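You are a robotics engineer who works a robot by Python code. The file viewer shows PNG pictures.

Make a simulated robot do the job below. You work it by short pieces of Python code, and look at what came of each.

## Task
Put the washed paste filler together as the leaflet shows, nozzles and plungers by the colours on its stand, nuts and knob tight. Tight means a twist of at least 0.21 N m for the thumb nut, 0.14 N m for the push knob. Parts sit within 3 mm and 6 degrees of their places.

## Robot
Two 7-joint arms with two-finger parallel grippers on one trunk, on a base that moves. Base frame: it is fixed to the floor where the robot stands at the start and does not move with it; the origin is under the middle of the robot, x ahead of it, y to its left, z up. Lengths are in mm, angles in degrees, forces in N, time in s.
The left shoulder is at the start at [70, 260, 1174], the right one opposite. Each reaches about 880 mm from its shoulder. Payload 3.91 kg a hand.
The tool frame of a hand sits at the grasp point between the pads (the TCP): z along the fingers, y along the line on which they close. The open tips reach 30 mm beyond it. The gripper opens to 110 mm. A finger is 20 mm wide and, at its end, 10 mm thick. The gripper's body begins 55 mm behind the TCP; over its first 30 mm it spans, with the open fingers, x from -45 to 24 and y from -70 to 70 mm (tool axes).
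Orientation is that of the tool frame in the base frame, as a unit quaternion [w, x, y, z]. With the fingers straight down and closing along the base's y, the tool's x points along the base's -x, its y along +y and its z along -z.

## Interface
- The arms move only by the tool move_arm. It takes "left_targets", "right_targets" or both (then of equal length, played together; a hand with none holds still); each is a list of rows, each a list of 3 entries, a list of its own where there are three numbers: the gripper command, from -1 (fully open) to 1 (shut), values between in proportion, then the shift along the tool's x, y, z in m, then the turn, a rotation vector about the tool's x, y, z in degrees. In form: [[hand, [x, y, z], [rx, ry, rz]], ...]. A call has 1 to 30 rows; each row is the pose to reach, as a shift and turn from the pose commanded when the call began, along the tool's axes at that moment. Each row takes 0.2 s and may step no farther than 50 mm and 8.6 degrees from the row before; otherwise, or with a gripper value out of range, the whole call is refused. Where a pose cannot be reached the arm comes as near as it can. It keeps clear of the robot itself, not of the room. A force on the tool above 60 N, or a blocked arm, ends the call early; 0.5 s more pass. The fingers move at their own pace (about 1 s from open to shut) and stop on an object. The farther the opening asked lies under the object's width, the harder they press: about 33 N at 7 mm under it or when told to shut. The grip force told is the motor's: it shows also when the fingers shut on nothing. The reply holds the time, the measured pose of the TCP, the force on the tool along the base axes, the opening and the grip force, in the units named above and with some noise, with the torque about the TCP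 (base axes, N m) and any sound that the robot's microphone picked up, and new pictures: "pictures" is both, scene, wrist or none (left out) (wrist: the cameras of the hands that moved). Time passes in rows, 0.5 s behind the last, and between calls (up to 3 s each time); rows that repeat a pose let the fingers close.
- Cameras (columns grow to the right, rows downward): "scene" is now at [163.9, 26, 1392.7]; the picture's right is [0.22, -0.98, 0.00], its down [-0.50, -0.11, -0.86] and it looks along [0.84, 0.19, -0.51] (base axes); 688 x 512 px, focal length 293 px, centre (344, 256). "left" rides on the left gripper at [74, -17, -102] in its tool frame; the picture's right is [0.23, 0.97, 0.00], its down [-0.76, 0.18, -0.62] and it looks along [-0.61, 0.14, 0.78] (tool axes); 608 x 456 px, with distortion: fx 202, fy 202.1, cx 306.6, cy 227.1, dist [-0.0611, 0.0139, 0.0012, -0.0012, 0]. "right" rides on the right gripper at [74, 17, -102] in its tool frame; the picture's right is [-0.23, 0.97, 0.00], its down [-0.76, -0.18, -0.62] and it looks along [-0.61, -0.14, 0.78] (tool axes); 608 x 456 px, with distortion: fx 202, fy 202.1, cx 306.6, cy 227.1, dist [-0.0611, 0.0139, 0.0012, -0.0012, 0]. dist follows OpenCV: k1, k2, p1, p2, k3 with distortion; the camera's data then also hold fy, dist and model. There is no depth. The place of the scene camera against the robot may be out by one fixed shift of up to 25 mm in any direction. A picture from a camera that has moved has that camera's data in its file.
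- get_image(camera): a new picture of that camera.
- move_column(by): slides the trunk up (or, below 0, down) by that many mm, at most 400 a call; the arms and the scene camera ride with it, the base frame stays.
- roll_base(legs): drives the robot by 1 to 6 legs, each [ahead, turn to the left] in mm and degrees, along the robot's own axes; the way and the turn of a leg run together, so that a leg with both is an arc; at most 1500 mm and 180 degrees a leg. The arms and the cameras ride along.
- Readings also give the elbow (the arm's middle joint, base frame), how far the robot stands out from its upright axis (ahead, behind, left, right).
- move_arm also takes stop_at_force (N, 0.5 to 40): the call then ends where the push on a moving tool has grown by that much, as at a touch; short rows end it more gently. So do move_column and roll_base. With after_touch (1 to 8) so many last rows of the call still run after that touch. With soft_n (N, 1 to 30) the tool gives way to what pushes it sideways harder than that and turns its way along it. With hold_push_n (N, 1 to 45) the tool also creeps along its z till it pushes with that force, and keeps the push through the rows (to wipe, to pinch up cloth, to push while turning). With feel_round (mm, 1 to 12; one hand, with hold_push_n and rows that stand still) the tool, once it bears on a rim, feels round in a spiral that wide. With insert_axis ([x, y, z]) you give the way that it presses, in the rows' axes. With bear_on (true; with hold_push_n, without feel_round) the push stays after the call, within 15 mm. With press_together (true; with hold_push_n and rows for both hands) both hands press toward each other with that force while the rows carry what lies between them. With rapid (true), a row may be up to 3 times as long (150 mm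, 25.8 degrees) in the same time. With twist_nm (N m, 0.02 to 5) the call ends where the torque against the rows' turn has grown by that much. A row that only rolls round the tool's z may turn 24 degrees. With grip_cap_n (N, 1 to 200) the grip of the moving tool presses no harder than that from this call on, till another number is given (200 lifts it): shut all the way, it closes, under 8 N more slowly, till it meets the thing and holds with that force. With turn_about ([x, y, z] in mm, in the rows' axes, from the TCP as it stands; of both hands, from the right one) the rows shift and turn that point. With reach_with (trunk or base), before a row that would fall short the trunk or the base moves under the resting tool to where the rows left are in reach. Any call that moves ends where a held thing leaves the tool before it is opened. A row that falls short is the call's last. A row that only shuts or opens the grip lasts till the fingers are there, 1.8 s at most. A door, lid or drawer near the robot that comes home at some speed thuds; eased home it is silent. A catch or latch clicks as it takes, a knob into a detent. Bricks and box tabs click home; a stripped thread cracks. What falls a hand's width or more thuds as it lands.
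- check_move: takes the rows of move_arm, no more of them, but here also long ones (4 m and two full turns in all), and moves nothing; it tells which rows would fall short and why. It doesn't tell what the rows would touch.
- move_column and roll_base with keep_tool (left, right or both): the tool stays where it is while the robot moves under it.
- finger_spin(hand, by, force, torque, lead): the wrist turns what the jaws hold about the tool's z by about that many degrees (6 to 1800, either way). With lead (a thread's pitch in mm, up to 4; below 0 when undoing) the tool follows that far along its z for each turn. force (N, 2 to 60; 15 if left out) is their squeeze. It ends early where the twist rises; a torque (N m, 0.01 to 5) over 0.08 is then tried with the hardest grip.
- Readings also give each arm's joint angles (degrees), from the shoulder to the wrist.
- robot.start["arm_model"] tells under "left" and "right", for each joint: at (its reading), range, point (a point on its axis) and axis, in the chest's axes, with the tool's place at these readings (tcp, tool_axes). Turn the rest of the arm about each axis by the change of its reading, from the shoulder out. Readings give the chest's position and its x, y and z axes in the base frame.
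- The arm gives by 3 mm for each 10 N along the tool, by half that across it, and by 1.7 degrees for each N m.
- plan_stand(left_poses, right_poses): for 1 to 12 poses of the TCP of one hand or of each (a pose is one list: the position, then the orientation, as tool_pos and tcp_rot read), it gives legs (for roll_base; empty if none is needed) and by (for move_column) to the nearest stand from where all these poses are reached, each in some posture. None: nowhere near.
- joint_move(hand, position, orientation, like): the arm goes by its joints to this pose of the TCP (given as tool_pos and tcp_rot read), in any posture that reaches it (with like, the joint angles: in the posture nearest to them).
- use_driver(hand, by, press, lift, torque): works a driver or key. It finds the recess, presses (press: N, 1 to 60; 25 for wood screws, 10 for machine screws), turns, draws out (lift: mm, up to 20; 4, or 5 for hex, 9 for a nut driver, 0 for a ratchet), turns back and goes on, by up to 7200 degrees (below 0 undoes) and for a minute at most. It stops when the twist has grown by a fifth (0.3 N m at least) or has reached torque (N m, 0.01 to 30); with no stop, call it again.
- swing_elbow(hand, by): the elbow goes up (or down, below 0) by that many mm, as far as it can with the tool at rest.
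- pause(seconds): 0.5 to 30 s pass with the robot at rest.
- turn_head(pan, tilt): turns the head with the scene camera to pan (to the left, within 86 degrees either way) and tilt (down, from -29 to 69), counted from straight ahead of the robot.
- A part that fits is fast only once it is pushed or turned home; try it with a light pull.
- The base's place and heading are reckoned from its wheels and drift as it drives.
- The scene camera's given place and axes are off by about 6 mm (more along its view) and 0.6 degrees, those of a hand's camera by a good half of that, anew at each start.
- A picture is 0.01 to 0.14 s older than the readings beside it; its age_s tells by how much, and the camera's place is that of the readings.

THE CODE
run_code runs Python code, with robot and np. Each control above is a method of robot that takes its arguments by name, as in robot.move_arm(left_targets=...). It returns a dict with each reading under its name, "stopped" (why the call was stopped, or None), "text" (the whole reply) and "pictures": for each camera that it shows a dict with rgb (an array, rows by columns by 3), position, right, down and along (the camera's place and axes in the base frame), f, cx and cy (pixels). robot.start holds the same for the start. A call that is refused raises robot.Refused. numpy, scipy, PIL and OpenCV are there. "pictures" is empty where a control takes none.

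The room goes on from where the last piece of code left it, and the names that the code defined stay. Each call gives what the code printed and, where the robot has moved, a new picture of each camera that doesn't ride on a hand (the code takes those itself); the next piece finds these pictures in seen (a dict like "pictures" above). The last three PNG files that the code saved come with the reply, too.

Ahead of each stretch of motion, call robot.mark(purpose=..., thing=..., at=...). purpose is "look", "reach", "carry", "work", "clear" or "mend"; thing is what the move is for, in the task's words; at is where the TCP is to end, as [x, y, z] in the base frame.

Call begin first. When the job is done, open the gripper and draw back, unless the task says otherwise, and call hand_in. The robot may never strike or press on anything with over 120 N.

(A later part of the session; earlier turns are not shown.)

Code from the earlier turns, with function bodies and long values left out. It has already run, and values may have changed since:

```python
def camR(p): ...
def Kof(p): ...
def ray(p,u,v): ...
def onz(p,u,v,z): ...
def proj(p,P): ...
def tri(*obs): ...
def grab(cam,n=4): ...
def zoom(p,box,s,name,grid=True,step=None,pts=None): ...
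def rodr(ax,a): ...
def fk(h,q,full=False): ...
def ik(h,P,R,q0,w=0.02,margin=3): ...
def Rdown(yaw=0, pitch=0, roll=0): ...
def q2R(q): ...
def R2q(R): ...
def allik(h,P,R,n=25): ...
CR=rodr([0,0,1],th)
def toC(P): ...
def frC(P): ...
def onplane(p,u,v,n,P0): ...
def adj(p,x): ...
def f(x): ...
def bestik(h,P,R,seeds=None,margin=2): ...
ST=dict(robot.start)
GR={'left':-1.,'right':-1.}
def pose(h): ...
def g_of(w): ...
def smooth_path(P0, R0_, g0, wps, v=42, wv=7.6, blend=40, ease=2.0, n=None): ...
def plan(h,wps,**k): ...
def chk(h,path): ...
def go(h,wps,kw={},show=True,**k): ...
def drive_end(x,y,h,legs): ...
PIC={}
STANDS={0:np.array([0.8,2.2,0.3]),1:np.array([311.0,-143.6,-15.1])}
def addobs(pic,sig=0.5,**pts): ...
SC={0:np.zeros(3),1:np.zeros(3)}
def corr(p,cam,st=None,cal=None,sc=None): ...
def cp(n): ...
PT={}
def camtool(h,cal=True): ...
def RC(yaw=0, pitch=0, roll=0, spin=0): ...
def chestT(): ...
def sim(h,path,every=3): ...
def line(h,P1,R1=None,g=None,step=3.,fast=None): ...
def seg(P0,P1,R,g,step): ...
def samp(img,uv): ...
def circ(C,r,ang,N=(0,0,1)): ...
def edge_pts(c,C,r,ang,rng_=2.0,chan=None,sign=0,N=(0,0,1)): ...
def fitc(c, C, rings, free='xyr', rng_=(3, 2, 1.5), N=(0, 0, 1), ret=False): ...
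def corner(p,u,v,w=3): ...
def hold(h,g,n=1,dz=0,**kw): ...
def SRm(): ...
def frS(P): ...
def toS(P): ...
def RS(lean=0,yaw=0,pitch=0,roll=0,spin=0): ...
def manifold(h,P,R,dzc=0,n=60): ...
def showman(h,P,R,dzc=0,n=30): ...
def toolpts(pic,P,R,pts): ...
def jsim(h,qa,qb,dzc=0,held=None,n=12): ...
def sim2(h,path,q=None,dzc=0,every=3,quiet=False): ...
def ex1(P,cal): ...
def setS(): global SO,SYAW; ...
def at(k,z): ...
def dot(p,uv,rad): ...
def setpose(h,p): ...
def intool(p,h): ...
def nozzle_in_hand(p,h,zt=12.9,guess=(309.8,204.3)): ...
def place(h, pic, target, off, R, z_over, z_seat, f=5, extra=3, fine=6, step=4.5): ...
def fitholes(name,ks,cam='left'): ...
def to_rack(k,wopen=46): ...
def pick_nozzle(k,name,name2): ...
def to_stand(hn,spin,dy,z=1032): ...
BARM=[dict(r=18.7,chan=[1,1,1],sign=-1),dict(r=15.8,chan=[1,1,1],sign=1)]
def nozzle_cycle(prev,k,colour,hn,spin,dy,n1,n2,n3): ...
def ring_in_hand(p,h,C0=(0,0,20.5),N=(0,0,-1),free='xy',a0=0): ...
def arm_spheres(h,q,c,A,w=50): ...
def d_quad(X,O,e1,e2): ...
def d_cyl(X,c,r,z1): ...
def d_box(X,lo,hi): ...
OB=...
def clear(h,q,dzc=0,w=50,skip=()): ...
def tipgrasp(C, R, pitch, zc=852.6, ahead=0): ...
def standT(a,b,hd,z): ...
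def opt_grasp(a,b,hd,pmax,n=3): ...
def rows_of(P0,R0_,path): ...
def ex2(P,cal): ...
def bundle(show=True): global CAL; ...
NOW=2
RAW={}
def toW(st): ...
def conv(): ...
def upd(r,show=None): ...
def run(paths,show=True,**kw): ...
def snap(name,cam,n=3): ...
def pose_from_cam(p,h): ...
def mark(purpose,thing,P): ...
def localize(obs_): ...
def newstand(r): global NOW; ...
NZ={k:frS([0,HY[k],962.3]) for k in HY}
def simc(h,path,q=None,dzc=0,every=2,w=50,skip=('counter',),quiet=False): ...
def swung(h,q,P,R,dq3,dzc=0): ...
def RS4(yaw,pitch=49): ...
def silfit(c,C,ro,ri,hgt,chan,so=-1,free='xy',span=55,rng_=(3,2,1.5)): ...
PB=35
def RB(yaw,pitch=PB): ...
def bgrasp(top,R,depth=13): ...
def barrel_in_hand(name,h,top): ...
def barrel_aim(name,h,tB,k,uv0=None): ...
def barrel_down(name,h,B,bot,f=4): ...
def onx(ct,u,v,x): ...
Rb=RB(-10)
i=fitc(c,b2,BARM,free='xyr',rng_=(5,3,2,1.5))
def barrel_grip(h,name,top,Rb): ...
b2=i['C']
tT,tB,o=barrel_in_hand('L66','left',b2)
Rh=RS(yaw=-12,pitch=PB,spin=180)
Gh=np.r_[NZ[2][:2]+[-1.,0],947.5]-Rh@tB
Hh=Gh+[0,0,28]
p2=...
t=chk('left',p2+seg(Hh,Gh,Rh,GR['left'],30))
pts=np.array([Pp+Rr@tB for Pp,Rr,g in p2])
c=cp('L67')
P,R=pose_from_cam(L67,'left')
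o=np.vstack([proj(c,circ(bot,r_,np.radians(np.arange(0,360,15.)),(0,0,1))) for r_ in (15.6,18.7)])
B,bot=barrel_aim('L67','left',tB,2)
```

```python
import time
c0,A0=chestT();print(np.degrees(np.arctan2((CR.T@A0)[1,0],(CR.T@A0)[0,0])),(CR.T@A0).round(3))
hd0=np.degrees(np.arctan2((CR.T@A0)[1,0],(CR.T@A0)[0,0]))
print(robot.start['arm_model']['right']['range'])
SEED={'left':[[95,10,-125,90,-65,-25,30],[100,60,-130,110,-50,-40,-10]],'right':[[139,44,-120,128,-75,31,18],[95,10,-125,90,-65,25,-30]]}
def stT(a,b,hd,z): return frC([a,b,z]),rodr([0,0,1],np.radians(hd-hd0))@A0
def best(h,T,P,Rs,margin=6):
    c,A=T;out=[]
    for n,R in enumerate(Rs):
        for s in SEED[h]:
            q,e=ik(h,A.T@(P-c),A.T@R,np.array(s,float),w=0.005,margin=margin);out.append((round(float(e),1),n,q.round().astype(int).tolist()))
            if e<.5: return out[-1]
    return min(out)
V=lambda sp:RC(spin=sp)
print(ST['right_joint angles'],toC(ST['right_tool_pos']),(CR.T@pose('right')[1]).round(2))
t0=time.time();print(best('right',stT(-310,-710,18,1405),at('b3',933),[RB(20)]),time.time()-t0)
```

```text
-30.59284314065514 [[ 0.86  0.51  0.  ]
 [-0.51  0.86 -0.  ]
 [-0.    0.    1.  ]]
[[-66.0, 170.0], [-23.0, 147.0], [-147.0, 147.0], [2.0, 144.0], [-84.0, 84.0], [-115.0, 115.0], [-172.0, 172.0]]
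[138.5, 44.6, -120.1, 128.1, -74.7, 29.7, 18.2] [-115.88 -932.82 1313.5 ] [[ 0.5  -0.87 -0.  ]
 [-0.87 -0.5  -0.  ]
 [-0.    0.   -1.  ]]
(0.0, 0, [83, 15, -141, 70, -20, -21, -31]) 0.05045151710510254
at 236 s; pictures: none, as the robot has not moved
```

```python
def PZ(a,b,z): return frC([a,b,z])
sY=3.57
TASK=[('b3','right',at('b3',933),[RB(y) for y in(20,0,35)]),('b4','right',at('b4',933),[RB(y) for y in(15,0)]),
('h3','right',at('h3',1030),[RB(y) for y in(15,25)]),('h4','right',at('h4',1030),[RB(y) for y in(8,0,15)]),
('plate','right',PZ(402.6,-1014.5,880),[V(86),V(266)]),('plateOn','right',PZ(229,-800,1095),[V(93.6),V(273.6)]),
('nut1','right',at('nut1',885),[V(s) for s in(90,180,0)]),('nut2','right',at('nut2',885),[V(s) for s in(90,180,0)]),
('postL','right',at('pLt',1090),[V(s) for s in(90,180,0)]),('postR','right',at('pRt',1090),[V(s) for s in(90,180,0)]),
('knob','right',at('knob',905),[V(s) for s in(90,180,0)]),('stud','right',PZ(229,-800,1150),[V(s) for s in(90,180,0)]),
('pO','right',at('pO',985),[RB(y) for y in(25,10)]),('pG','right',at('pG',985),[RB(y,p) for p,y in((35,0),(35,60),(15,0),(0,0))]),('pR','right',at('pR',985),[RB(y) for y in(0,-15,20)]),
('h1','right',at('h1',1180),[RB(y) for y in(20,30)]),('h4+','right',at('h4',1180),[RB(y) for y in(8,30)]),
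('bar','right',PZ(51,-821,880),[V(90),V(270)]),('barIn','right',PZ(170,-803,1105),[V(93.6),V(273.6)]),
('pY','left',at('pY',985),[RB(y) for y in(15,0,30)]),('h2','left',at('h2',1180),[RB(y) for y in(-25,-35,-10)]),('h2lo','left',at('h2',1095),[RB(y) for y in(-25,-35,-10)]),
('Lnut1','left',at('nut1',885),[V(s) for s in(270,180,0)]),('LpostL','left',at('pLt',1090),[V(s) for s in(270,180,0)])]
for st in [(-310,-710,18),(-310,-720,10),(-310,-690,12),(-310,-760,5)]:
    T=stT(*st,1415);print(st)
    for n,h,Pp,Rs in TASK:
        b=best(h,T,Pp,Rs)
        if b[0]>.5 or b[1]>0: print('   ',n,b)
```

```text
(-310, -710, 18)
    nut1 (2.7, 0, [47, -17, -69, 44, -76, -51, 64])
    knob (25.7, 0, [48, -17, -48, 36, -65, -62, 37])
    h4+ (0.0, 1, [121, 60, -136, 138, -46, -33, -38])
    h2 (0.0, 1, [100, -17, -106, 84, -49, -15, -42])
    LpostL (21.0, 0, [87, -17, -100, 60, -78, 2, 59])
(-310, -720, 10)
    plate (16.3, 0, [67, 14, -141, 15, -40, 40, 46])
    nut1 (47.2, 0, [44, -17, -71, 51, -70, -52, 57])
    nut2 (38.0, 0, [45, -17, -38, 33, -46, -67, 3])
    knob (74.5, 0, [50, -17, -67, 44, -66, -48, 47])
    pG (0.0, 1, [75, 62, -132, 125, -3, -28, -111])
(-310, -690, 12)
    plate (11.7, 1, [66, 18, -141, 14, -38, 41, -135])
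    nut1 (16.4, 0, [47, -17, -73, 49, -75, -49, 63])
    nut2 (4.5, 0, [45, -17, -32, 29, -40, -72, -5])
    knob (42.8, 0, [50, -17, -62, 40, -69, -52, 46])
(-310, -760, 5)
    plate (32.7, 0, [68, 6, -141, 15, -41, 36, 48])
    nut1 (98.4, 0, [36, -17, -67, 57, -58, -60, 40])
    nut2 (94.2, 0, [45, -17, -53, 39, -52, -57, 17])
    knob (128.8, 0, [47, -17, -71, 51, -59, -47, 45])
    pG (0.0, 1, [59, 55, -102, 123, -24, -32, -106])
at 236 s; pictures: none, as the robot has not moved
```

```python
for st in [(-310,-690,20),(-310,-675,20),(-310,-690,24),(-310,-660,18)]:
  for z in (1415,1330):
    T=stT(*st,z);print(st,z)
    for n,h,Pp,Rs in TASK[:-2]:
        b=best(h,T,Pp,Rs,margin=4)
        if b[0]>.5 or b[1]>0: print('   ',n,b)
print([ (k,v) for k,v in ST.items() if 'stands out' in k])
```

```text
(-310, -690, 20) 1415
    h4+ (0.0, 1, [116, 71, -126, 139, -54, -31, -42])
    h2 (5.9, 1, [85, -19, -87, 77, -64, -27, -58])
    h2lo (0.8, 1, [69, -19, -82, 70, -59, -39, -76])
(-310, -690, 20) 1330
    pG (0.0, 1, [102, 93, -143, 139, -22, -24, -109])
    h4+ (6.9, 1, [146, 66, -143, 140, -55, -15, -34])
    h2 (7.1, 1, [102, -19, -89, 79, -63, -13, -47])
    h2lo (5.9, 1, [85, -19, -87, 77, -64, -27, -58])
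(-310, -675, 20) 1415
    h4+ (0.0, 1, [118, 75, -128, 139, -54, -29, -46])
    h2 (17.1, 1, [85, -19, -86, 77, -63, -27, -59])
    h2lo (11.6, 1, [68, -19, -82, 71, -58, -40, -77])
(-310, -675, 20) 1330
    pG (0.0, 1, [105, 97, -143, 138, -26, -21, -111])
    h4+ (5.6, 1, [148, 70, -143, 140, -58, -14, -37])
    h2 (18.5, 1, [101, -19, -89, 80, -62, -13, -47])
    h2lo (17.1, 1, [85, -19, -86, 77, -63, -27, -59])
(-310, -690, 24) 1415
    h4+ (9.1, 1, [131, 77, -143, 140, -51, -30, -45])
    h2 (27.7, 1, [84, -19, -87, 78, -60, -26, -62])
    h2lo (22.3, 1, [67, -19, -83, 72, -56, -38, -81])
(-310, -690, 24) 1330
    h4 (0.0, 2, [104, 68, -130, 140, -55, -50, -22])
    pG (1.7, 1, [16, 97, -71, 140, -4, -23, -115])
    h1 (2.6, 0, [139, 20, -143, 140, -48, -23, 18])
    h4+ (19.6, 1, [151, 74, -143, 140, -63, -12, -37])
    h2 (29.1, 1, [101, -19, -89, 81, -59, -12, -50])
    h2lo (27.7, 1, [84, -19, -87, 78, -60, -26, -62])
(-310, -660, 18) 1415
    h4+ (0.0, 1, [118, 74, -128, 137, -52, -28, -49])
    h2 (17.4, 1, [85, -19, -86, 77, -63, -28, -57])
    h2lo (11.7, 1, [67, -19, -81, 70, -58, -41, -76])
(-310, -660, 18) 1330
    pG (0.0, 1, [106, 96, -143, 137, -27, -18, -111])
    h4+ (0.0, 1, [133, 74, -122, 140, -66, -13, -39])
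    h2 (19.0, 1, [101, -19, -89, 80, -62, -14, -46])
    h2lo (17.4, 1, [85, -19, -86, 77, -63, -28, -57])
[('stands out', [650.0, 284.0, 329.0, 585.0])]
at 236 s; pictures: none, as the robot has not moved
```

```python
P,R=setpose('left',L68);g=g_of(43)
Pk=frC([195,-440,1230]);Rk=RB(-30,10)
up=[(P,R,g),(P,R,g)]+seg(P,P+[0,0,42],R,g,14)
pk=smooth_path(P+[0,0,42],R,g,[(P+CR@[0,10,100],R),(frC([215,-620,1190]),RB(-20,24),g_of(52)),(Pk,Rk)],v=42)
t=chk('left',up+pk);print(t,simc('left',pk,w=50,skip=('counter','b1','b2'),every=3))
if t.startswith('every'):
    mark('clear','barrel',Pk)
    r=run({'left':up+pk})
    snap('S20','scene');zoom(S20,(380,210,640,400),4,'a.png',grid=False)
```

```text
0 [ 218. -769. 1081.] err 0.0 [  93.  -13. -119.   71.  -74.  -21.   20.] elb [ 132. -552. 1409.] [(62, 'postL', 'finger'), (120, 'postR', 'finger')]
3 [ 217. -705. 1153.] err 0.0 [ 103.   -1. -113.   94.  -78.  -18.   23.] elb [ 182. -487. 1476.] [(73, 'postL', 'finger'), (185, 'leaf', 'finger')]
6 [ 212. -594. 1195.] err 0.0 [ 109.   19. -109.  117.  -77.  -11.   16.] elb [ 229. -367. 1516.] [(119, 'postL', 'finger'), (196, 'leaf', 'finger')]
9 [ 199. -479. 1221.] err 0.0 [ 115.   38. -107.  132.  -77.    0.    6.] elb [ 235. -241. 1531.] [(206, 'postL', 'finger'), (230, 'leaf', 'finger')]
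11 [ 195. -440. 1230.] err 0.0 [ 117.   44. -107.  136.  -78.    5.    1.] elb [ 229. -197. 1532.] [(237, 'pY', 'finger'), (241, 'leaf', 'finger')]
every row is in reach (array([ 117.27,   44.04, -107.08,  135.68,  -77.86,    5.15,    0.92]), np.float64(0.0), (62, 'postL', 'finger'))
left C [ 197.5 -442.5 1231.7] F [1.2, 0.0, -0.8] T [0.05, 0.0, 0.02] w 51.6 g 0.0 q [125, 42, -118, 135, -69, 5, 1] elb [ 217. -202. 1565.]
  t 240.6 stopped: None ['stops so far: 1']
at 241 s; pictures: scene, a.png
```

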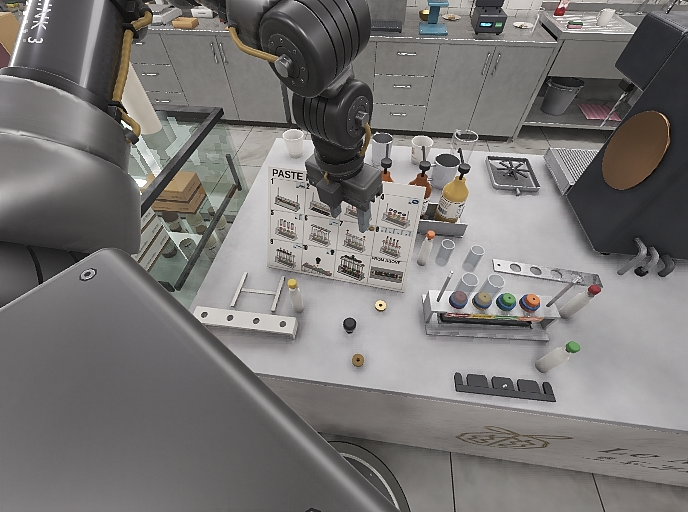

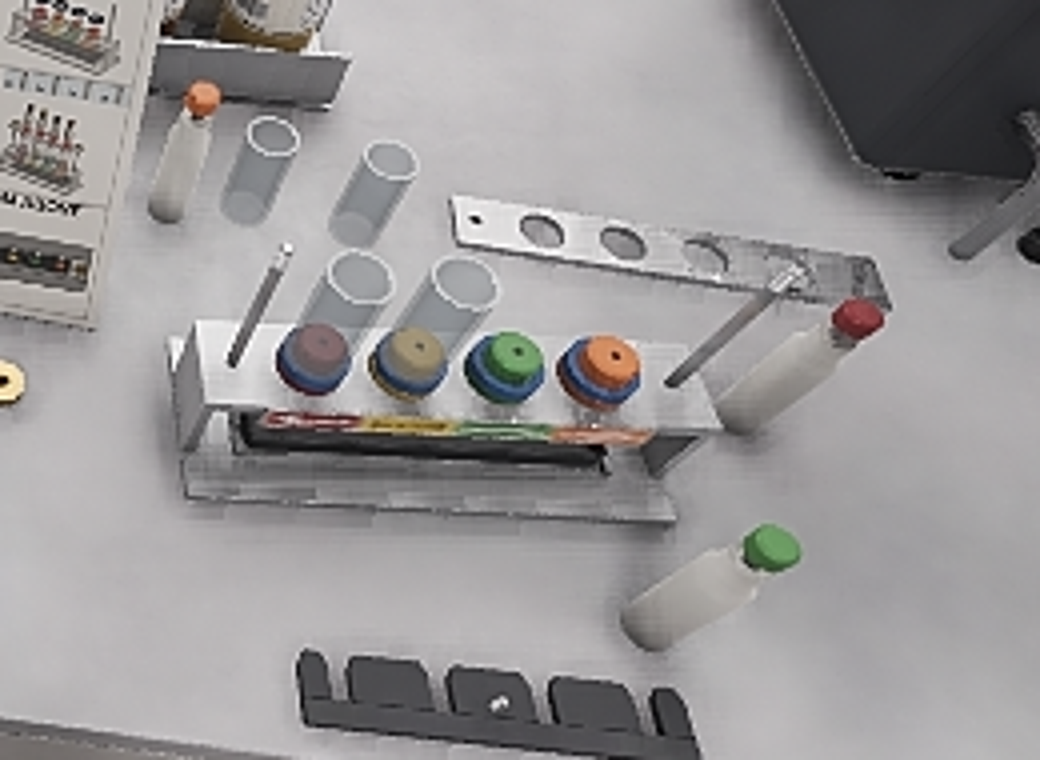

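```python
for n,s in STANDS.items():
    Rz,t=toW(n);print(n,toC(Rz@np.r_[s[:2],0]+t).round(),round(s[2]+(SC[n][2] if n in SC else 0)-10.2,1))
def drive_sim(p,legs):
    a,b,h=p
    for L,th in legs:
        for k in range(50):
            hh=np.radians(h+th*(k+.5)/50);a+=L/50*np.cos(hh);b+=L/50*np.sin(hh)
        h+=th;print(round(a),round(b),round(h,1))
legs=[[-66,-55],[294,0],[0,82],[19,21.6]]
drive_sim((-314.7,-459.5,-30.6),legs)
```

```text
0 [-589. -428.    0.] -9.9
1 [-308. -623.    0.] -25.3
2 [-312. -631.    0.] -81.5
3 [-315. -459.    0.] -30.6
-348 -406 -85.6
-326 -699 -85.6
-326 -699 -3.6
-307 -696 18.0
at 241 s; pictures: none, as the robot has not moved
```

```python
mark('look','paste filler',pose('right')[0])
r=upd(robot.turn_head(pan=-24,tilt=54))
snap('S21','scene')
c=cp('S21')
pts=np.array([proj(c,frC([-326+330*np.cos(t_),-699+330*np.sin(t_),0])) for t_ in np.radians(np.arange(-180,1,15))])
zoom(S21,(0,0,688,512),1.5,'a.png',grid=False,pts=pts)
```

```text
at 242 s; pictures: scene, a.png
```

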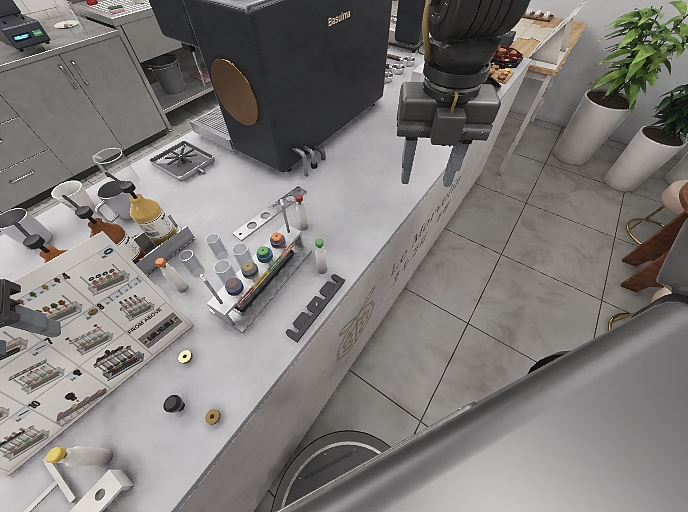

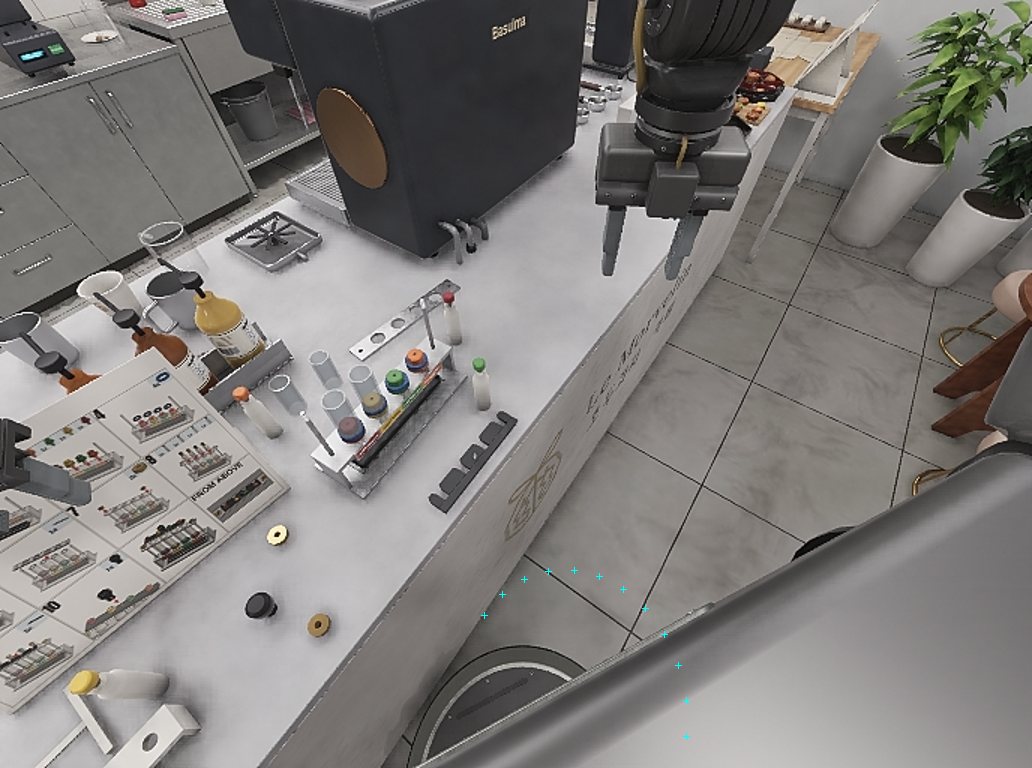

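```python
mark('reach','barrel',bgrasp(at('b4',936.5),RB(15)))
r=robot.roll_base(legs=legs);newstand(r);r=upd(r,'both');print(r['text'][-600:])
snap('S22','scene');c=cp('S22')
keys=['nut1','nut2','knob','pY','pO','pG','pR','pLt','pRt','plL','stud','b3','b4']
zoom(S22,(0,0,688,512),1.6,'a.png',grid=False,pts=np.array([proj(c,PT[k]) for k in keys]))
```

```text
left C [   0.7 -292.5 1232. ] F [-0.4, 0.0, -0.7] T [0.01, 0.01, 0.01] w 51.6 g 0.0 q [125, 41, -119, 135, -68, 5, 1] elb [-173. -122. 1569.]
right C [ 179.2 -847.1 1314.1] F [-0.9, -1.1, -0.5] T [0.03, -0.01, 0.02] w 51.7 g 0.1 q [138, 45, -120, 128, -75, 30, 18] elb [  115. -1079.  1610.]
  t 251.7 stopped: None ['stops so far: 1']
 [834.2, -271.8, 1314.1]
right_tcp_rot: [0.001, 1.0, 0.0, 0.0]
right_contact_force: [-0.9, -1.1, -0.5]
right_wrist_torque: [0.03, -0.01, 0.02]
right_gripper_width: 51.7
right_grip_force: 0.1
right_joint angles: [138.3, 44.7, -119.9, 128.1, -74.8, 29.7, 18.2]
right_elbow: [812.3, -511.6, 1610.1]
trunk travel left (down, up): [-916.0, 24.0]
robot x, y, heading: [326.0, -201.6, 29.8]
stands out: [509.0, 284.0, 566.0, 587.0]
chest position: [324.1, -209.7, 1405.7]
chest axes: [[0.8679, 0.4968, 0.0001], [-0.4968, 0.8679, 0.0013], [0.0005, -0.0012, 1.0]]
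head pan, tilt: [-24.1, 54.0]
stops so far: 1
at 252 s; pictures: scene, a.png
```

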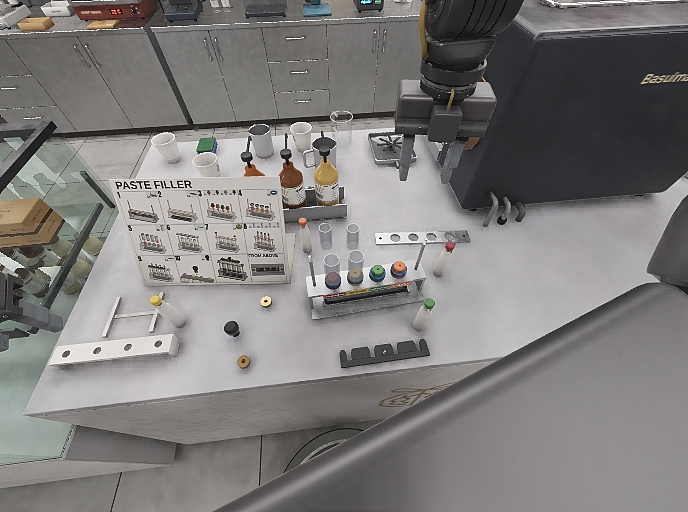

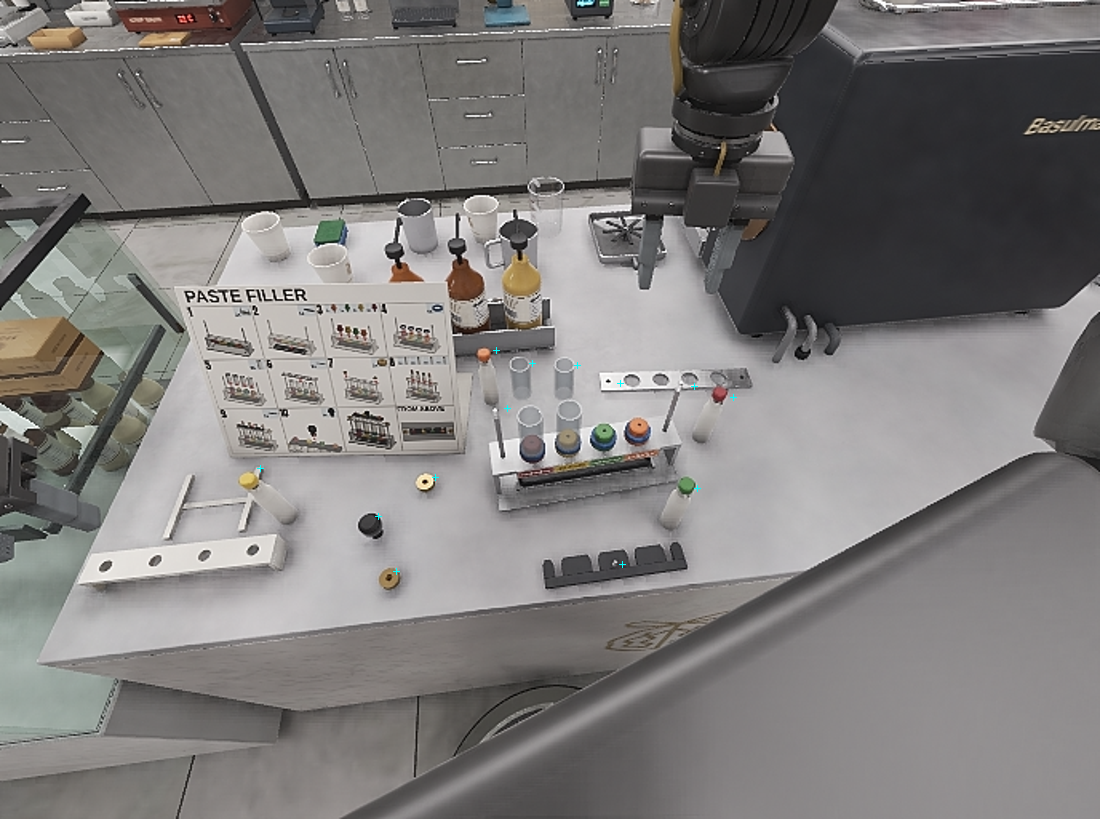

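```python
zoom(S22,(130,270,300,380),6,'a.png');zoom(S22,(290,205,480,375),6,'b.png')
```

```text
at 252 s; pictures: a.png, b.png
```

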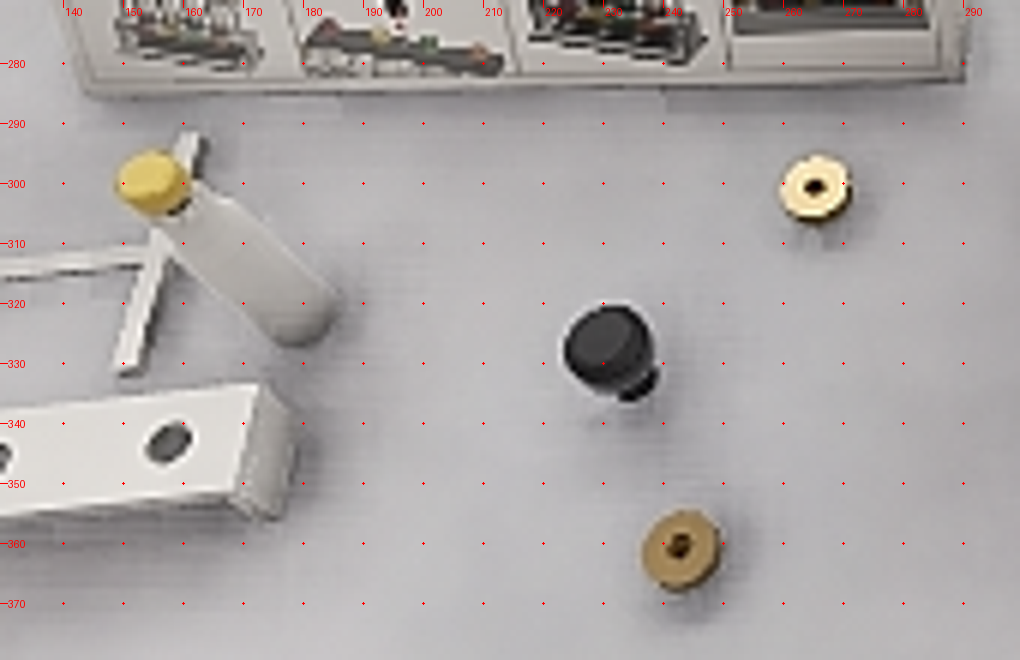

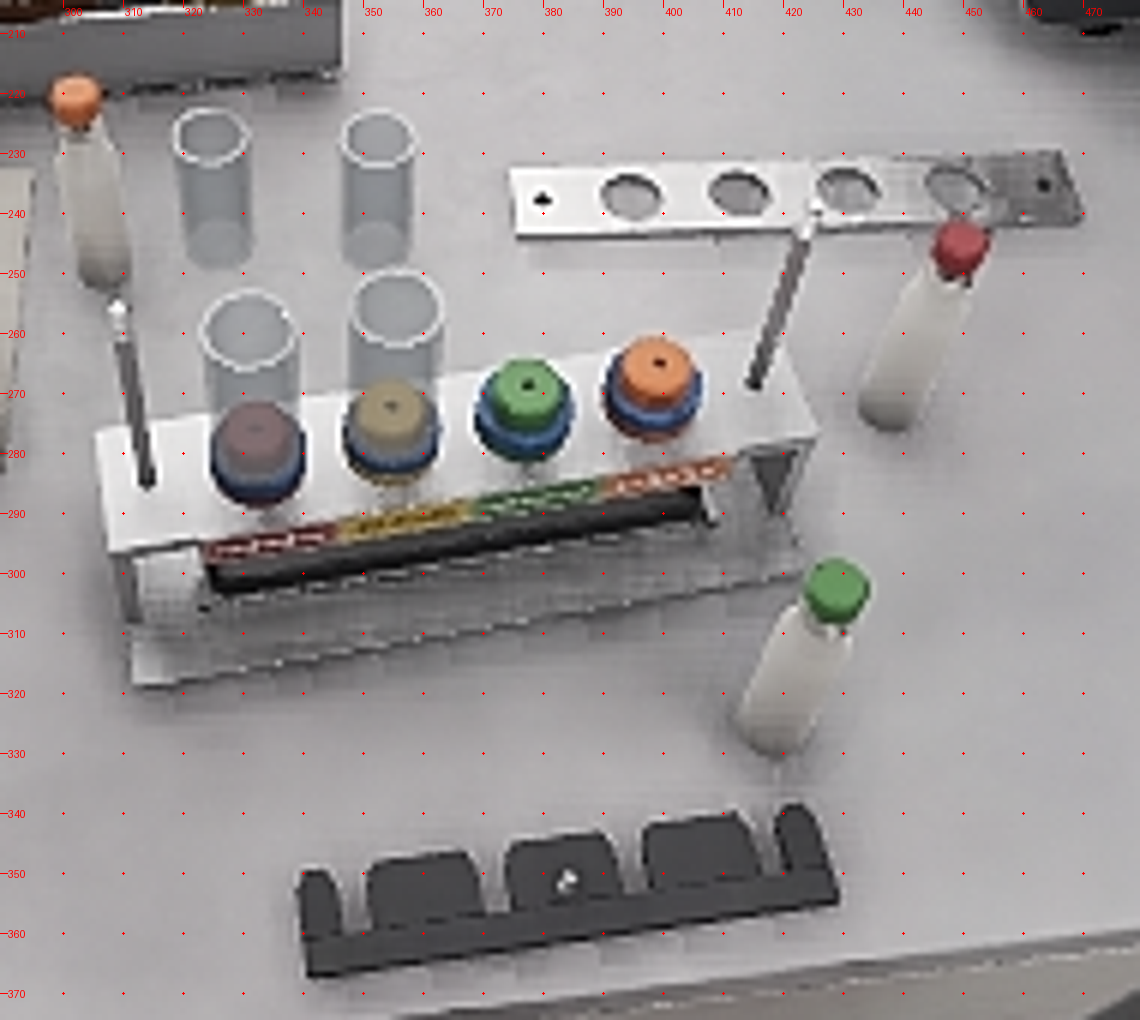

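```python
obs=[('S22','nut1',(242.8,360.4)),('S22','nut2',(265.2,300.5)),('S22','pY',(154.3,299)),('S22','pO',(302,220)),('S22','pG',(429,301.8)),('S22','pR',(450,244.4)),
('S22','b3',(324.5,227.3)),('S22','b4',(352.5,227.5)),('S22','plL',(379.8,237.6)),('S22','plR',(463.4,235.3)),('S22',NZ[3],(377.4,268.6)),('S22',NZ[4],(399.3,264.9)),('S22','pLt',(309,255.6)),('S22','stud',(384.4,350.5))]
localize(obs)
c=cp('S22');print([(k if isinstance(k,str) else 'nz',(proj(c,PT[k] if isinstance(k,str) else k)-uv).round(1).tolist()) for n,k,uv in obs])
# obstacles follow the barrels
P,R=pose('right');print(toC(P),(CR.T@R).round(2))
```

```text
stand fix [-4.33 -2.44 -2.12] res 0.6 0.24
base at [-308.37 -684.24    0.  ] heading 17.481815258599077
[('nut1', [-0.2, -0.1]), ('nut2', [0.4, 0.1]), ('pY', [-0.2, -0.2]), ('pO', [-0.2, -0.1]), ('pG', [0.3, -0.1]), ('pR', [-0.4, 0.2]), ('b3', [0.1, -0.1]), ('b4', [0.0, 0.1]), ('plL', [-0.0, 0.2]), ('plR', [0.2, -0.6]), ('nz', [-0.1, -0.2]), ('nz', [-0.1, 0.0]), ('pLt', [0.3, 0.3]), ('stud', [0.0, 0.3])]
[ 173.15 -861.24 1314.1 ] [[ 0.98 -0.21 -0.  ]
 [-0.21 -0.98 -0.  ]
 [ 0.    0.   -1.  ]]
at 252 s; pictures: none, as the robot has not moved
```

```python
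def addob(k,P,r_,z): OB[k]=(lambda c_,r_,z:lambda X:d_cyl(X,c_,r_,z))(toC(P)[:2],r_,z)
addob('b1',NZ[1],19,1033);addob('b2',NZ[2],19,1033)
b4=at('b4',936.5);b3=at('b3',936.5)
Rb=RB(15);Gb=bgrasp(b4,Rb);Hb=Gb+[0,0,42]
p1=plan('right',[(frC([330,-810,1160]),RB(8,22)),(Hb+[0,0,50],Rb),(Hb,Rb)],v=42)
q,e,mc=simc('right',p1+seg(Hb,Gb,Rb,0,15),w=52,skip=('counter','b4'),every=2);print(len(p1),e,mc,chk('right',p1+seg(Hb,Gb,Rb,GR['right'],45)))
Rh=RS(yaw=15,pitch=PB,spin=180);Gh=np.r_[NZ[3][:2],947.5]-Rh@tB
p2=smooth_path(Gb,Rb,0,[(Gb+[0,0,70],Rb),(Gh+CR@[90,8,45],Rh),(Gh+CR@[10,0,48],Rh),(Gh+[0,0,28],Rh),(Gh,Rh)],v=34)
print(simc('right',p2,q=q,w=38,skip=('counter','b4'),every=2))
print(np.array([toS(Pp+Rr@tB) for Pp,Rr,g in p2]).round())
```

```text
0 [ 180. -859. 1308.] err 0.0 [ 137.   44. -120.  127.  -74.   28.   17.] elb [  106. -1090.  1607.] [(236, 'postR', 'finger'), (253, 'b2', 'finger')]
2 [ 227. -844. 1261.] err 0.0 [ 130.   42. -123.  123.  -71.   14.   10.] elb [  133. -1068.  1583.] [(186, 'postR', 'finger'), (204, 'b2', 'finger')]
4 [ 281. -826. 1209.] err 0.0 [ 121.   39. -126.  117.  -65.   -0.   -1.] elb [  161. -1045.  1550.] [(151, 'postR', 'finger'), (156, 'b2', 'finger')]
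6 [ 330. -810. 1153.] err 0.0 [ 112.   37. -128.  109.  -57.  -13.  -12.] elb [  182. -1026.  1508.] [(125, 'b2', 'finger'), (139, 'b1', 'finger')]
8 [ 365. -799. 1085.] err 0.0 [ 102.   36. -131.  101.  -44.  -23.  -23.] elb [  197. -1016.  1455.] [(104, 'b2', 'block'), (123, 'b1', 'housing')]
10 [ 389. -791. 1013.] err 0.0 [  92.   33. -133.   92.  -30.  -29.  -34.] elb [  204. -1001.  1398.] [(62, 'b3', 'finger'), (70, 'b2', 'block')]
12 [ 392. -790.  975.] err 0.0 [  88.   32. -134.   87.  -24.  -29.  -37.] elb [ 204. -991. 1370.] [(32, 'b3', 'finger'), (55, 'b2', 'wrist')]
14 [ 392. -790.  947.] err 0.0 [  84.   30. -135.   83.  -21.  -29.  -38.] elb [ 203. -983. 1348.] [(23, 'b3', 'finger'), (42, 'b2', 'wrist')]
15 [ 392. -790.  933.] err 0.0 [  82.   30. -135.   81.  -20.  -29.  -39.] elb [ 202. -979. 1337.] [(23, 'b3', 'finger'), (34, 'b2', 'j6')]
13 0.0 (23, 'b3', 'finger') every row is in reach
0 [ 392. -790.  941.] err 0.0 [  83.   30. -135.   82.  -21.  -29.  -38.] elb [ 202. -981. 1343.] [(29, 'b3', 'finger'), (39, 'b2', 'wrist')]
2 [ 386. -792.  993.] err 0.0 [  90.   33. -134.   91.  -26.  -30.  -36.] elb [ 203. -999. 1383.] [(51, 'b3', 'finger'), (59, 'b2', 'block')]
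4 [ 354. -806. 1038.] err 0.0 [  97.   38. -135.  103.  -31.  -34.  -34.] elb [  195. -1032.  1420.] [(60, 'b2', 'housing'), (83, 'b1', 'housing')]
6 [ 305. -822. 1069.] err 0.0 [ 102.   43. -136.  116.  -35.  -39.  -30.] elb [  183. -1061.  1444.] [(56, 'b2', 'finger'), (75, 'postR', 'housing')]
8 [ 250. -829. 1070.] err 0.0 [ 102.   43. -138.  127.  -39.  -48.  -23.] elb [  182. -1064.  1444.] [(21, 'b2', 'finger'), (67, 'b1', 'finger')]
10 [ 224. -831. 1036.] err 0.0 [  96.   43. -138.  128.  -34.  -55.  -26.] elb [  185. -1062.  1411.] [(3, 'b2', 'finger'), (56, 'postR', 'housing')]
11 [ 224. -831. 1029.] err 0.0 [  94.   43. -138.  127.  -33.  -55.  -28.] elb [  184. -1063.  1404.] [(3, 'b2', 'finger'), (53, 'postR', 'housing')]
(array([  94.25,   42.91, -138.27,  126.85,  -32.51,  -55.14,  -28.06]), np.float64(0.0), (3, 'b2', 'finger'))
[[170.   1. 860.]
 [170.   1. 883.]
 [164.  -1. 912.]
 [151.  -6. 936.]
 [130. -13. 957.]
 [107. -20. 975.]
 [ 81. -25. 988.]
 [ 53. -28. 994.]
 [ 25. -29. 989.]
 [  6. -29. 976.]
 [ -0. -29. 955.]
 [ -0. -29. 948.]]
at 252 s; pictures: scene
```

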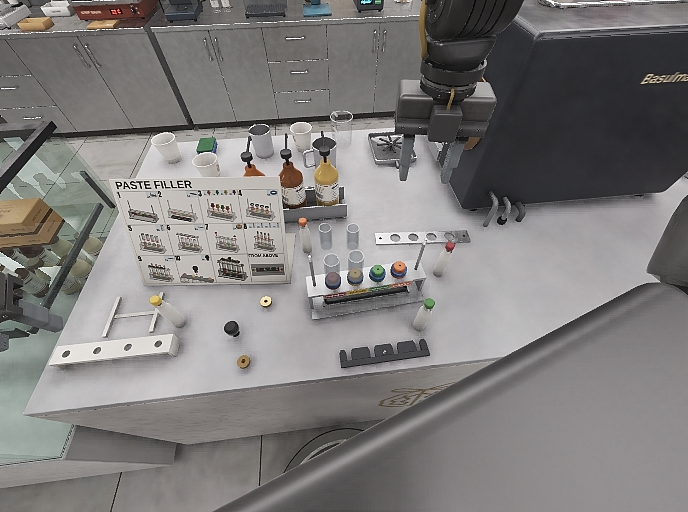

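```python
mark('reach','barrel',Gb)
r=run({'right':p1})
snap('R70','right');c=cp('R70')
i=fitc(c,b4,BARM,free='xyr',rng_=(5,3,2,1.5));print(toC(i['C']),i['r'],i['mad'],i['n'])
zoom(R70,(0,0,608,456),1.8,'a.png',pts=i['out'])
```

```text
right C [ 392.5 -789.7  976. ] F [0.2, -0.5, 0.0] T [-0.02, -0.01, -0.01] w 51.7 g 0.1 q [82, 36, -122, 87, -29, -32, -44] elb [  196. -1012.  1345.]
  t 254.7 stopped: None ['stops so far: 1']
[ 390.68 -788.32  936.5 ] [13.16 15.74] 0.06787731933725086 [20, 90]
at 255 s; pictures: scene, a.png
```

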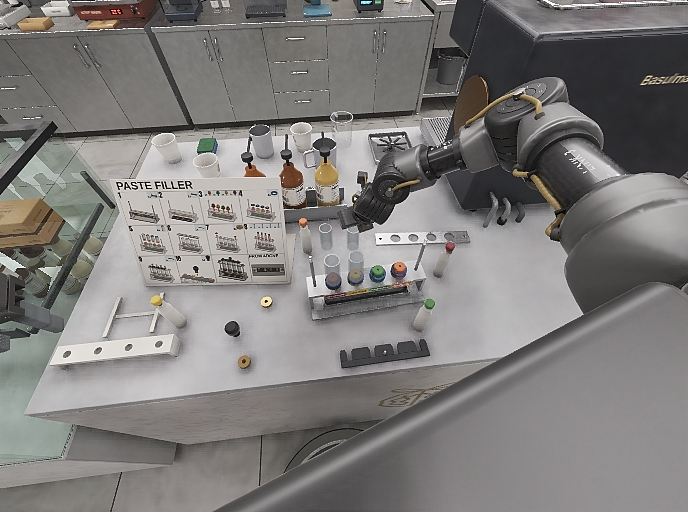

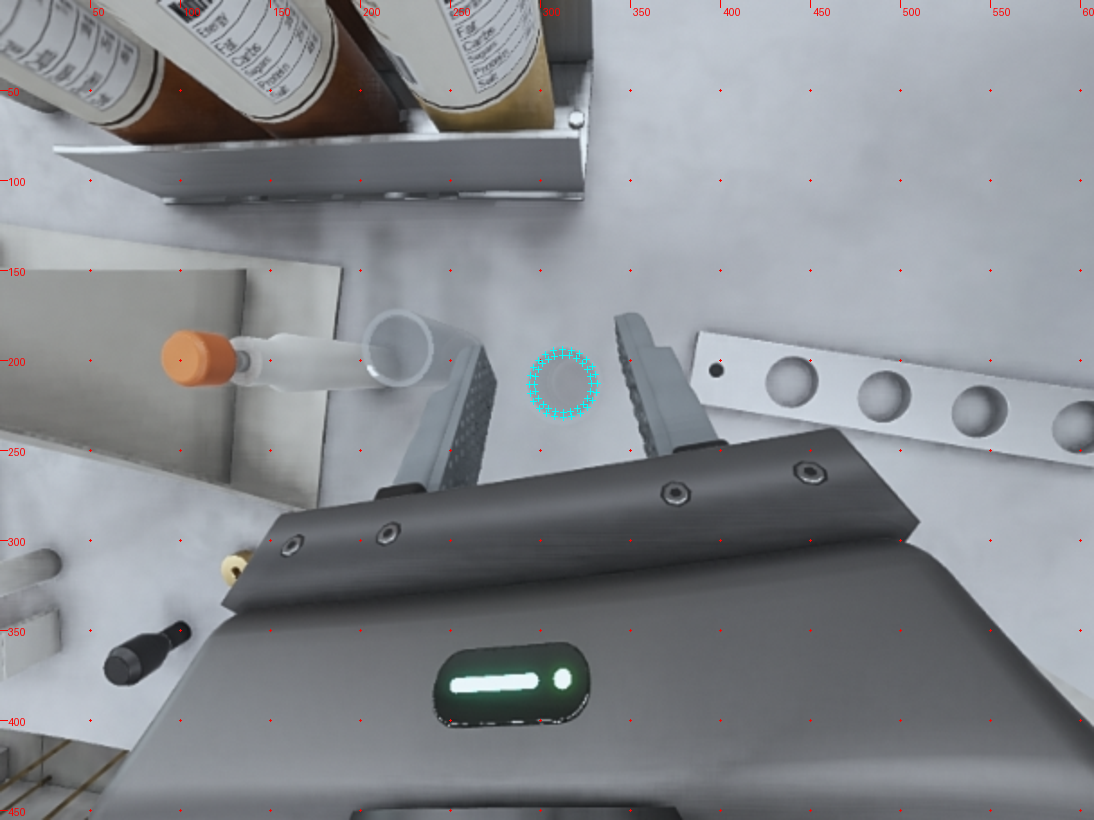

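```python
i=fitc(c,i['C'],BARM,free='xy');print(toC(i['C']),i['mad'],i['n'])
i3=fitc(c,b3+(i['C']-b4),BARM,free='xy',rng_=(4,3,2,1.5));print(toC(i3['C']),i3['mad'],i3['n'],toC(b3))
uv=dot(R70,(397.7,205.3),5.5);print(uv,toC(onz(c,*uv,859.6)),toC(PT['plL']))
print([(k,proj(c,PT[k]).round(1)) for k in('pO','nut2','knob')])
print(toC(pose_from_cam(R70,'right')[0]), RAW['chest position'])
zoom(R70,(190,150,430,260),4.8,'a.png',pts=np.vstack([i['out'],i3['out']]))
```

```text
[ 390.64 -788.29  936.5 ] 0.11351825034580934 [27, 90]
[ 402.21 -706.43  936.5 ] 0.22216312518210996 [90, 90] [ 409.7  -707.03  936.5 ]
[397.63 205.51] [ 404.54 -879.63  859.6 ] [ 412.37 -879.48  859.65]
[('pO', array([ 99.2, 191.5])), ('nut2', array([133., 311.])), ('knob', array([ 69.8, 364.3]))]
[ 389.69 -789.3   977.43] [324.4, -209.0, 1407.0]
at 255 s; pictures: a.png
```

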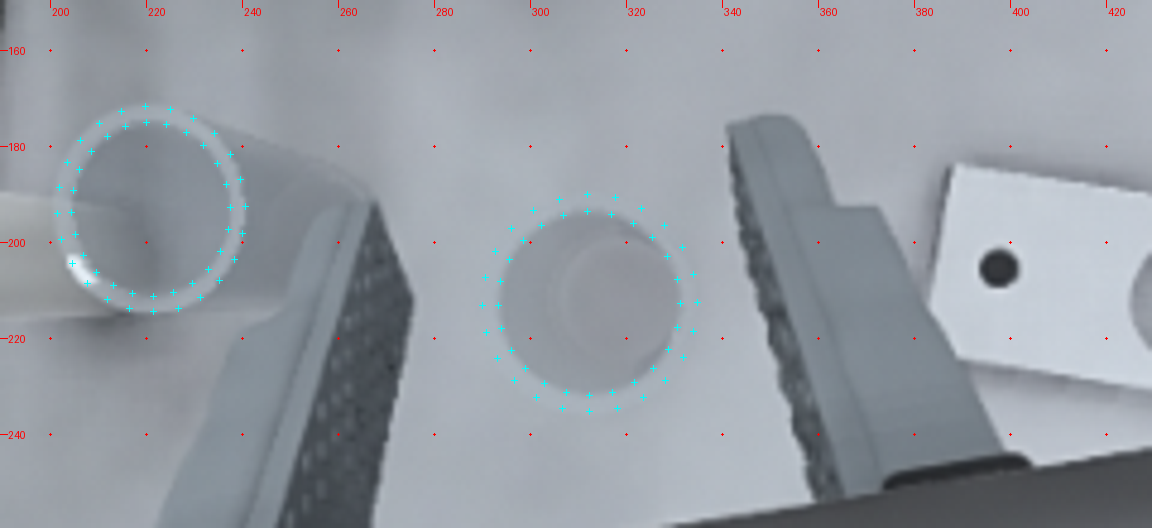

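```python
SC[NOW]=SC[NOW]+np.r_[(CR@[6.5,0,0])[:2],0];conv()
c=cp('R70');i=fitc(c,b4,BARM,free='xy');b4=i['C'];print(toC(b4))
r=barrel_grip('right','R70',b4,Rb)
snap('R71','right');tT,tB,o=barrel_in_hand('R71','right',b4);print(tT,tB);zoom(R71,(255,160,355,260),9,'b.png',pts=o)
```

```text
[ 397.14 -788.29  936.5 ]
right C [ 392.3 -790.8  932.1] F [1.0, 0.4, 0.1] T [0.02, -0.03, -0.02] w 36.8 g 12.8 q [77, 34, -124, 82, -23, -32, -47] elb [  198. -1005.  1314.]
  t 257.6 stopped: None ['stops so far: 1']
top [ 398.43 -787.19  936.5 ] 0.37 bottom [ 396.28 -788.31  852.  ] 0.41 [30, 19]
[ 9.03 -0.46  1.28] [-41.25   0.43  69.23]
at 258 s; pictures: scene, b.png
```

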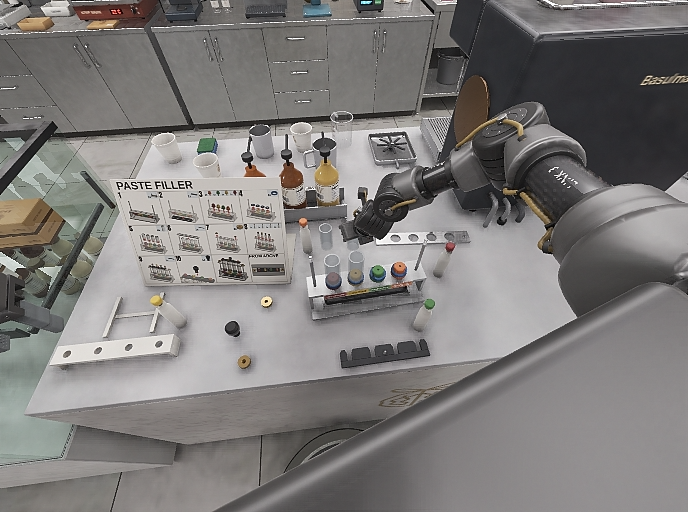

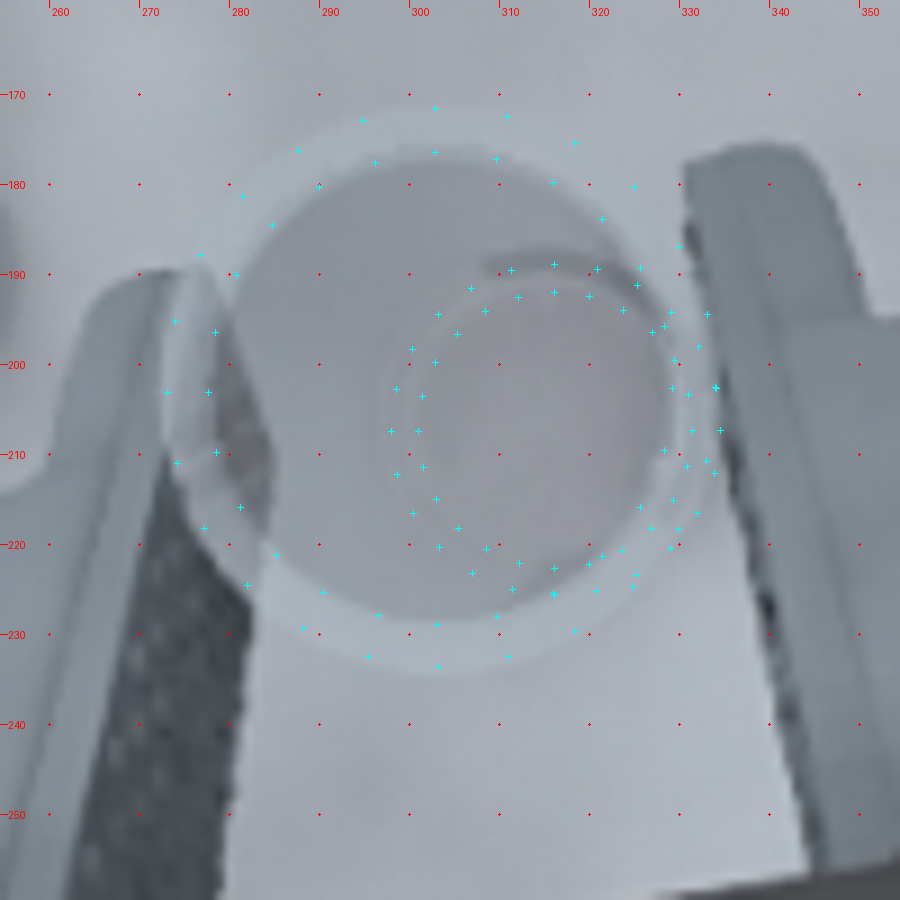

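```python
Rg=pose_from_cam(R71,'right')[1];tB=tT-Rg.T@[0,0,84.5];print(tB)
Rh=RS(yaw=15,pitch=PB,spin=180);Gh=np.r_[NZ[3][:2],947.5]-Rh@tB;Hh=Gh+[0,0,28]
P,R=pose('right');mark('carry','barrel',Gh)
p2=plan('right',[(P+[0,0,70],Rb),(Gh+CR@[90,2,55],Rh),(Gh+CR@[10,0,52],Rh),(Hh,Rh)],v=32)
t=chk('right',p2+seg(Hh,Gh,Rh,GR['right'],30));print(t)
if t.startswith('every'):
    r=run({'right':p2})
    snap('R72','right');c=cp('R72')
    B,bot=barrel_aim('R72','right',tB,3)
    o=np.vstack([proj(c,circ(bot,r_,np.radians(np.arange(0,360,15.)),(0,0,1))) for r_ in (15.6,18.7)])
    zoom(R72,(265,160,365,260),9,'a.png',pts=o)
```

```text
[-39.31  -0.08  70.59]
every row is in reach
right C [ 220.6 -831.6 1055.6] F [0.6, -0.2, 0.2] T [0.0, -0.02, -0.03] w 36.8 g 12.8 q [90, 48, -124, 132, -51, -56, -20] elb [  182. -1082.  1391.]
  t 260.4 stopped: None ['stops so far: 1']
dot [316.8 205.6] [ -1.2 -28.5 962.3] barrel bottom [ -1.2 -28.  976.5] axis [-0.01 -0.    1.  ]
at 260 s; pictures: scene, a.png
```

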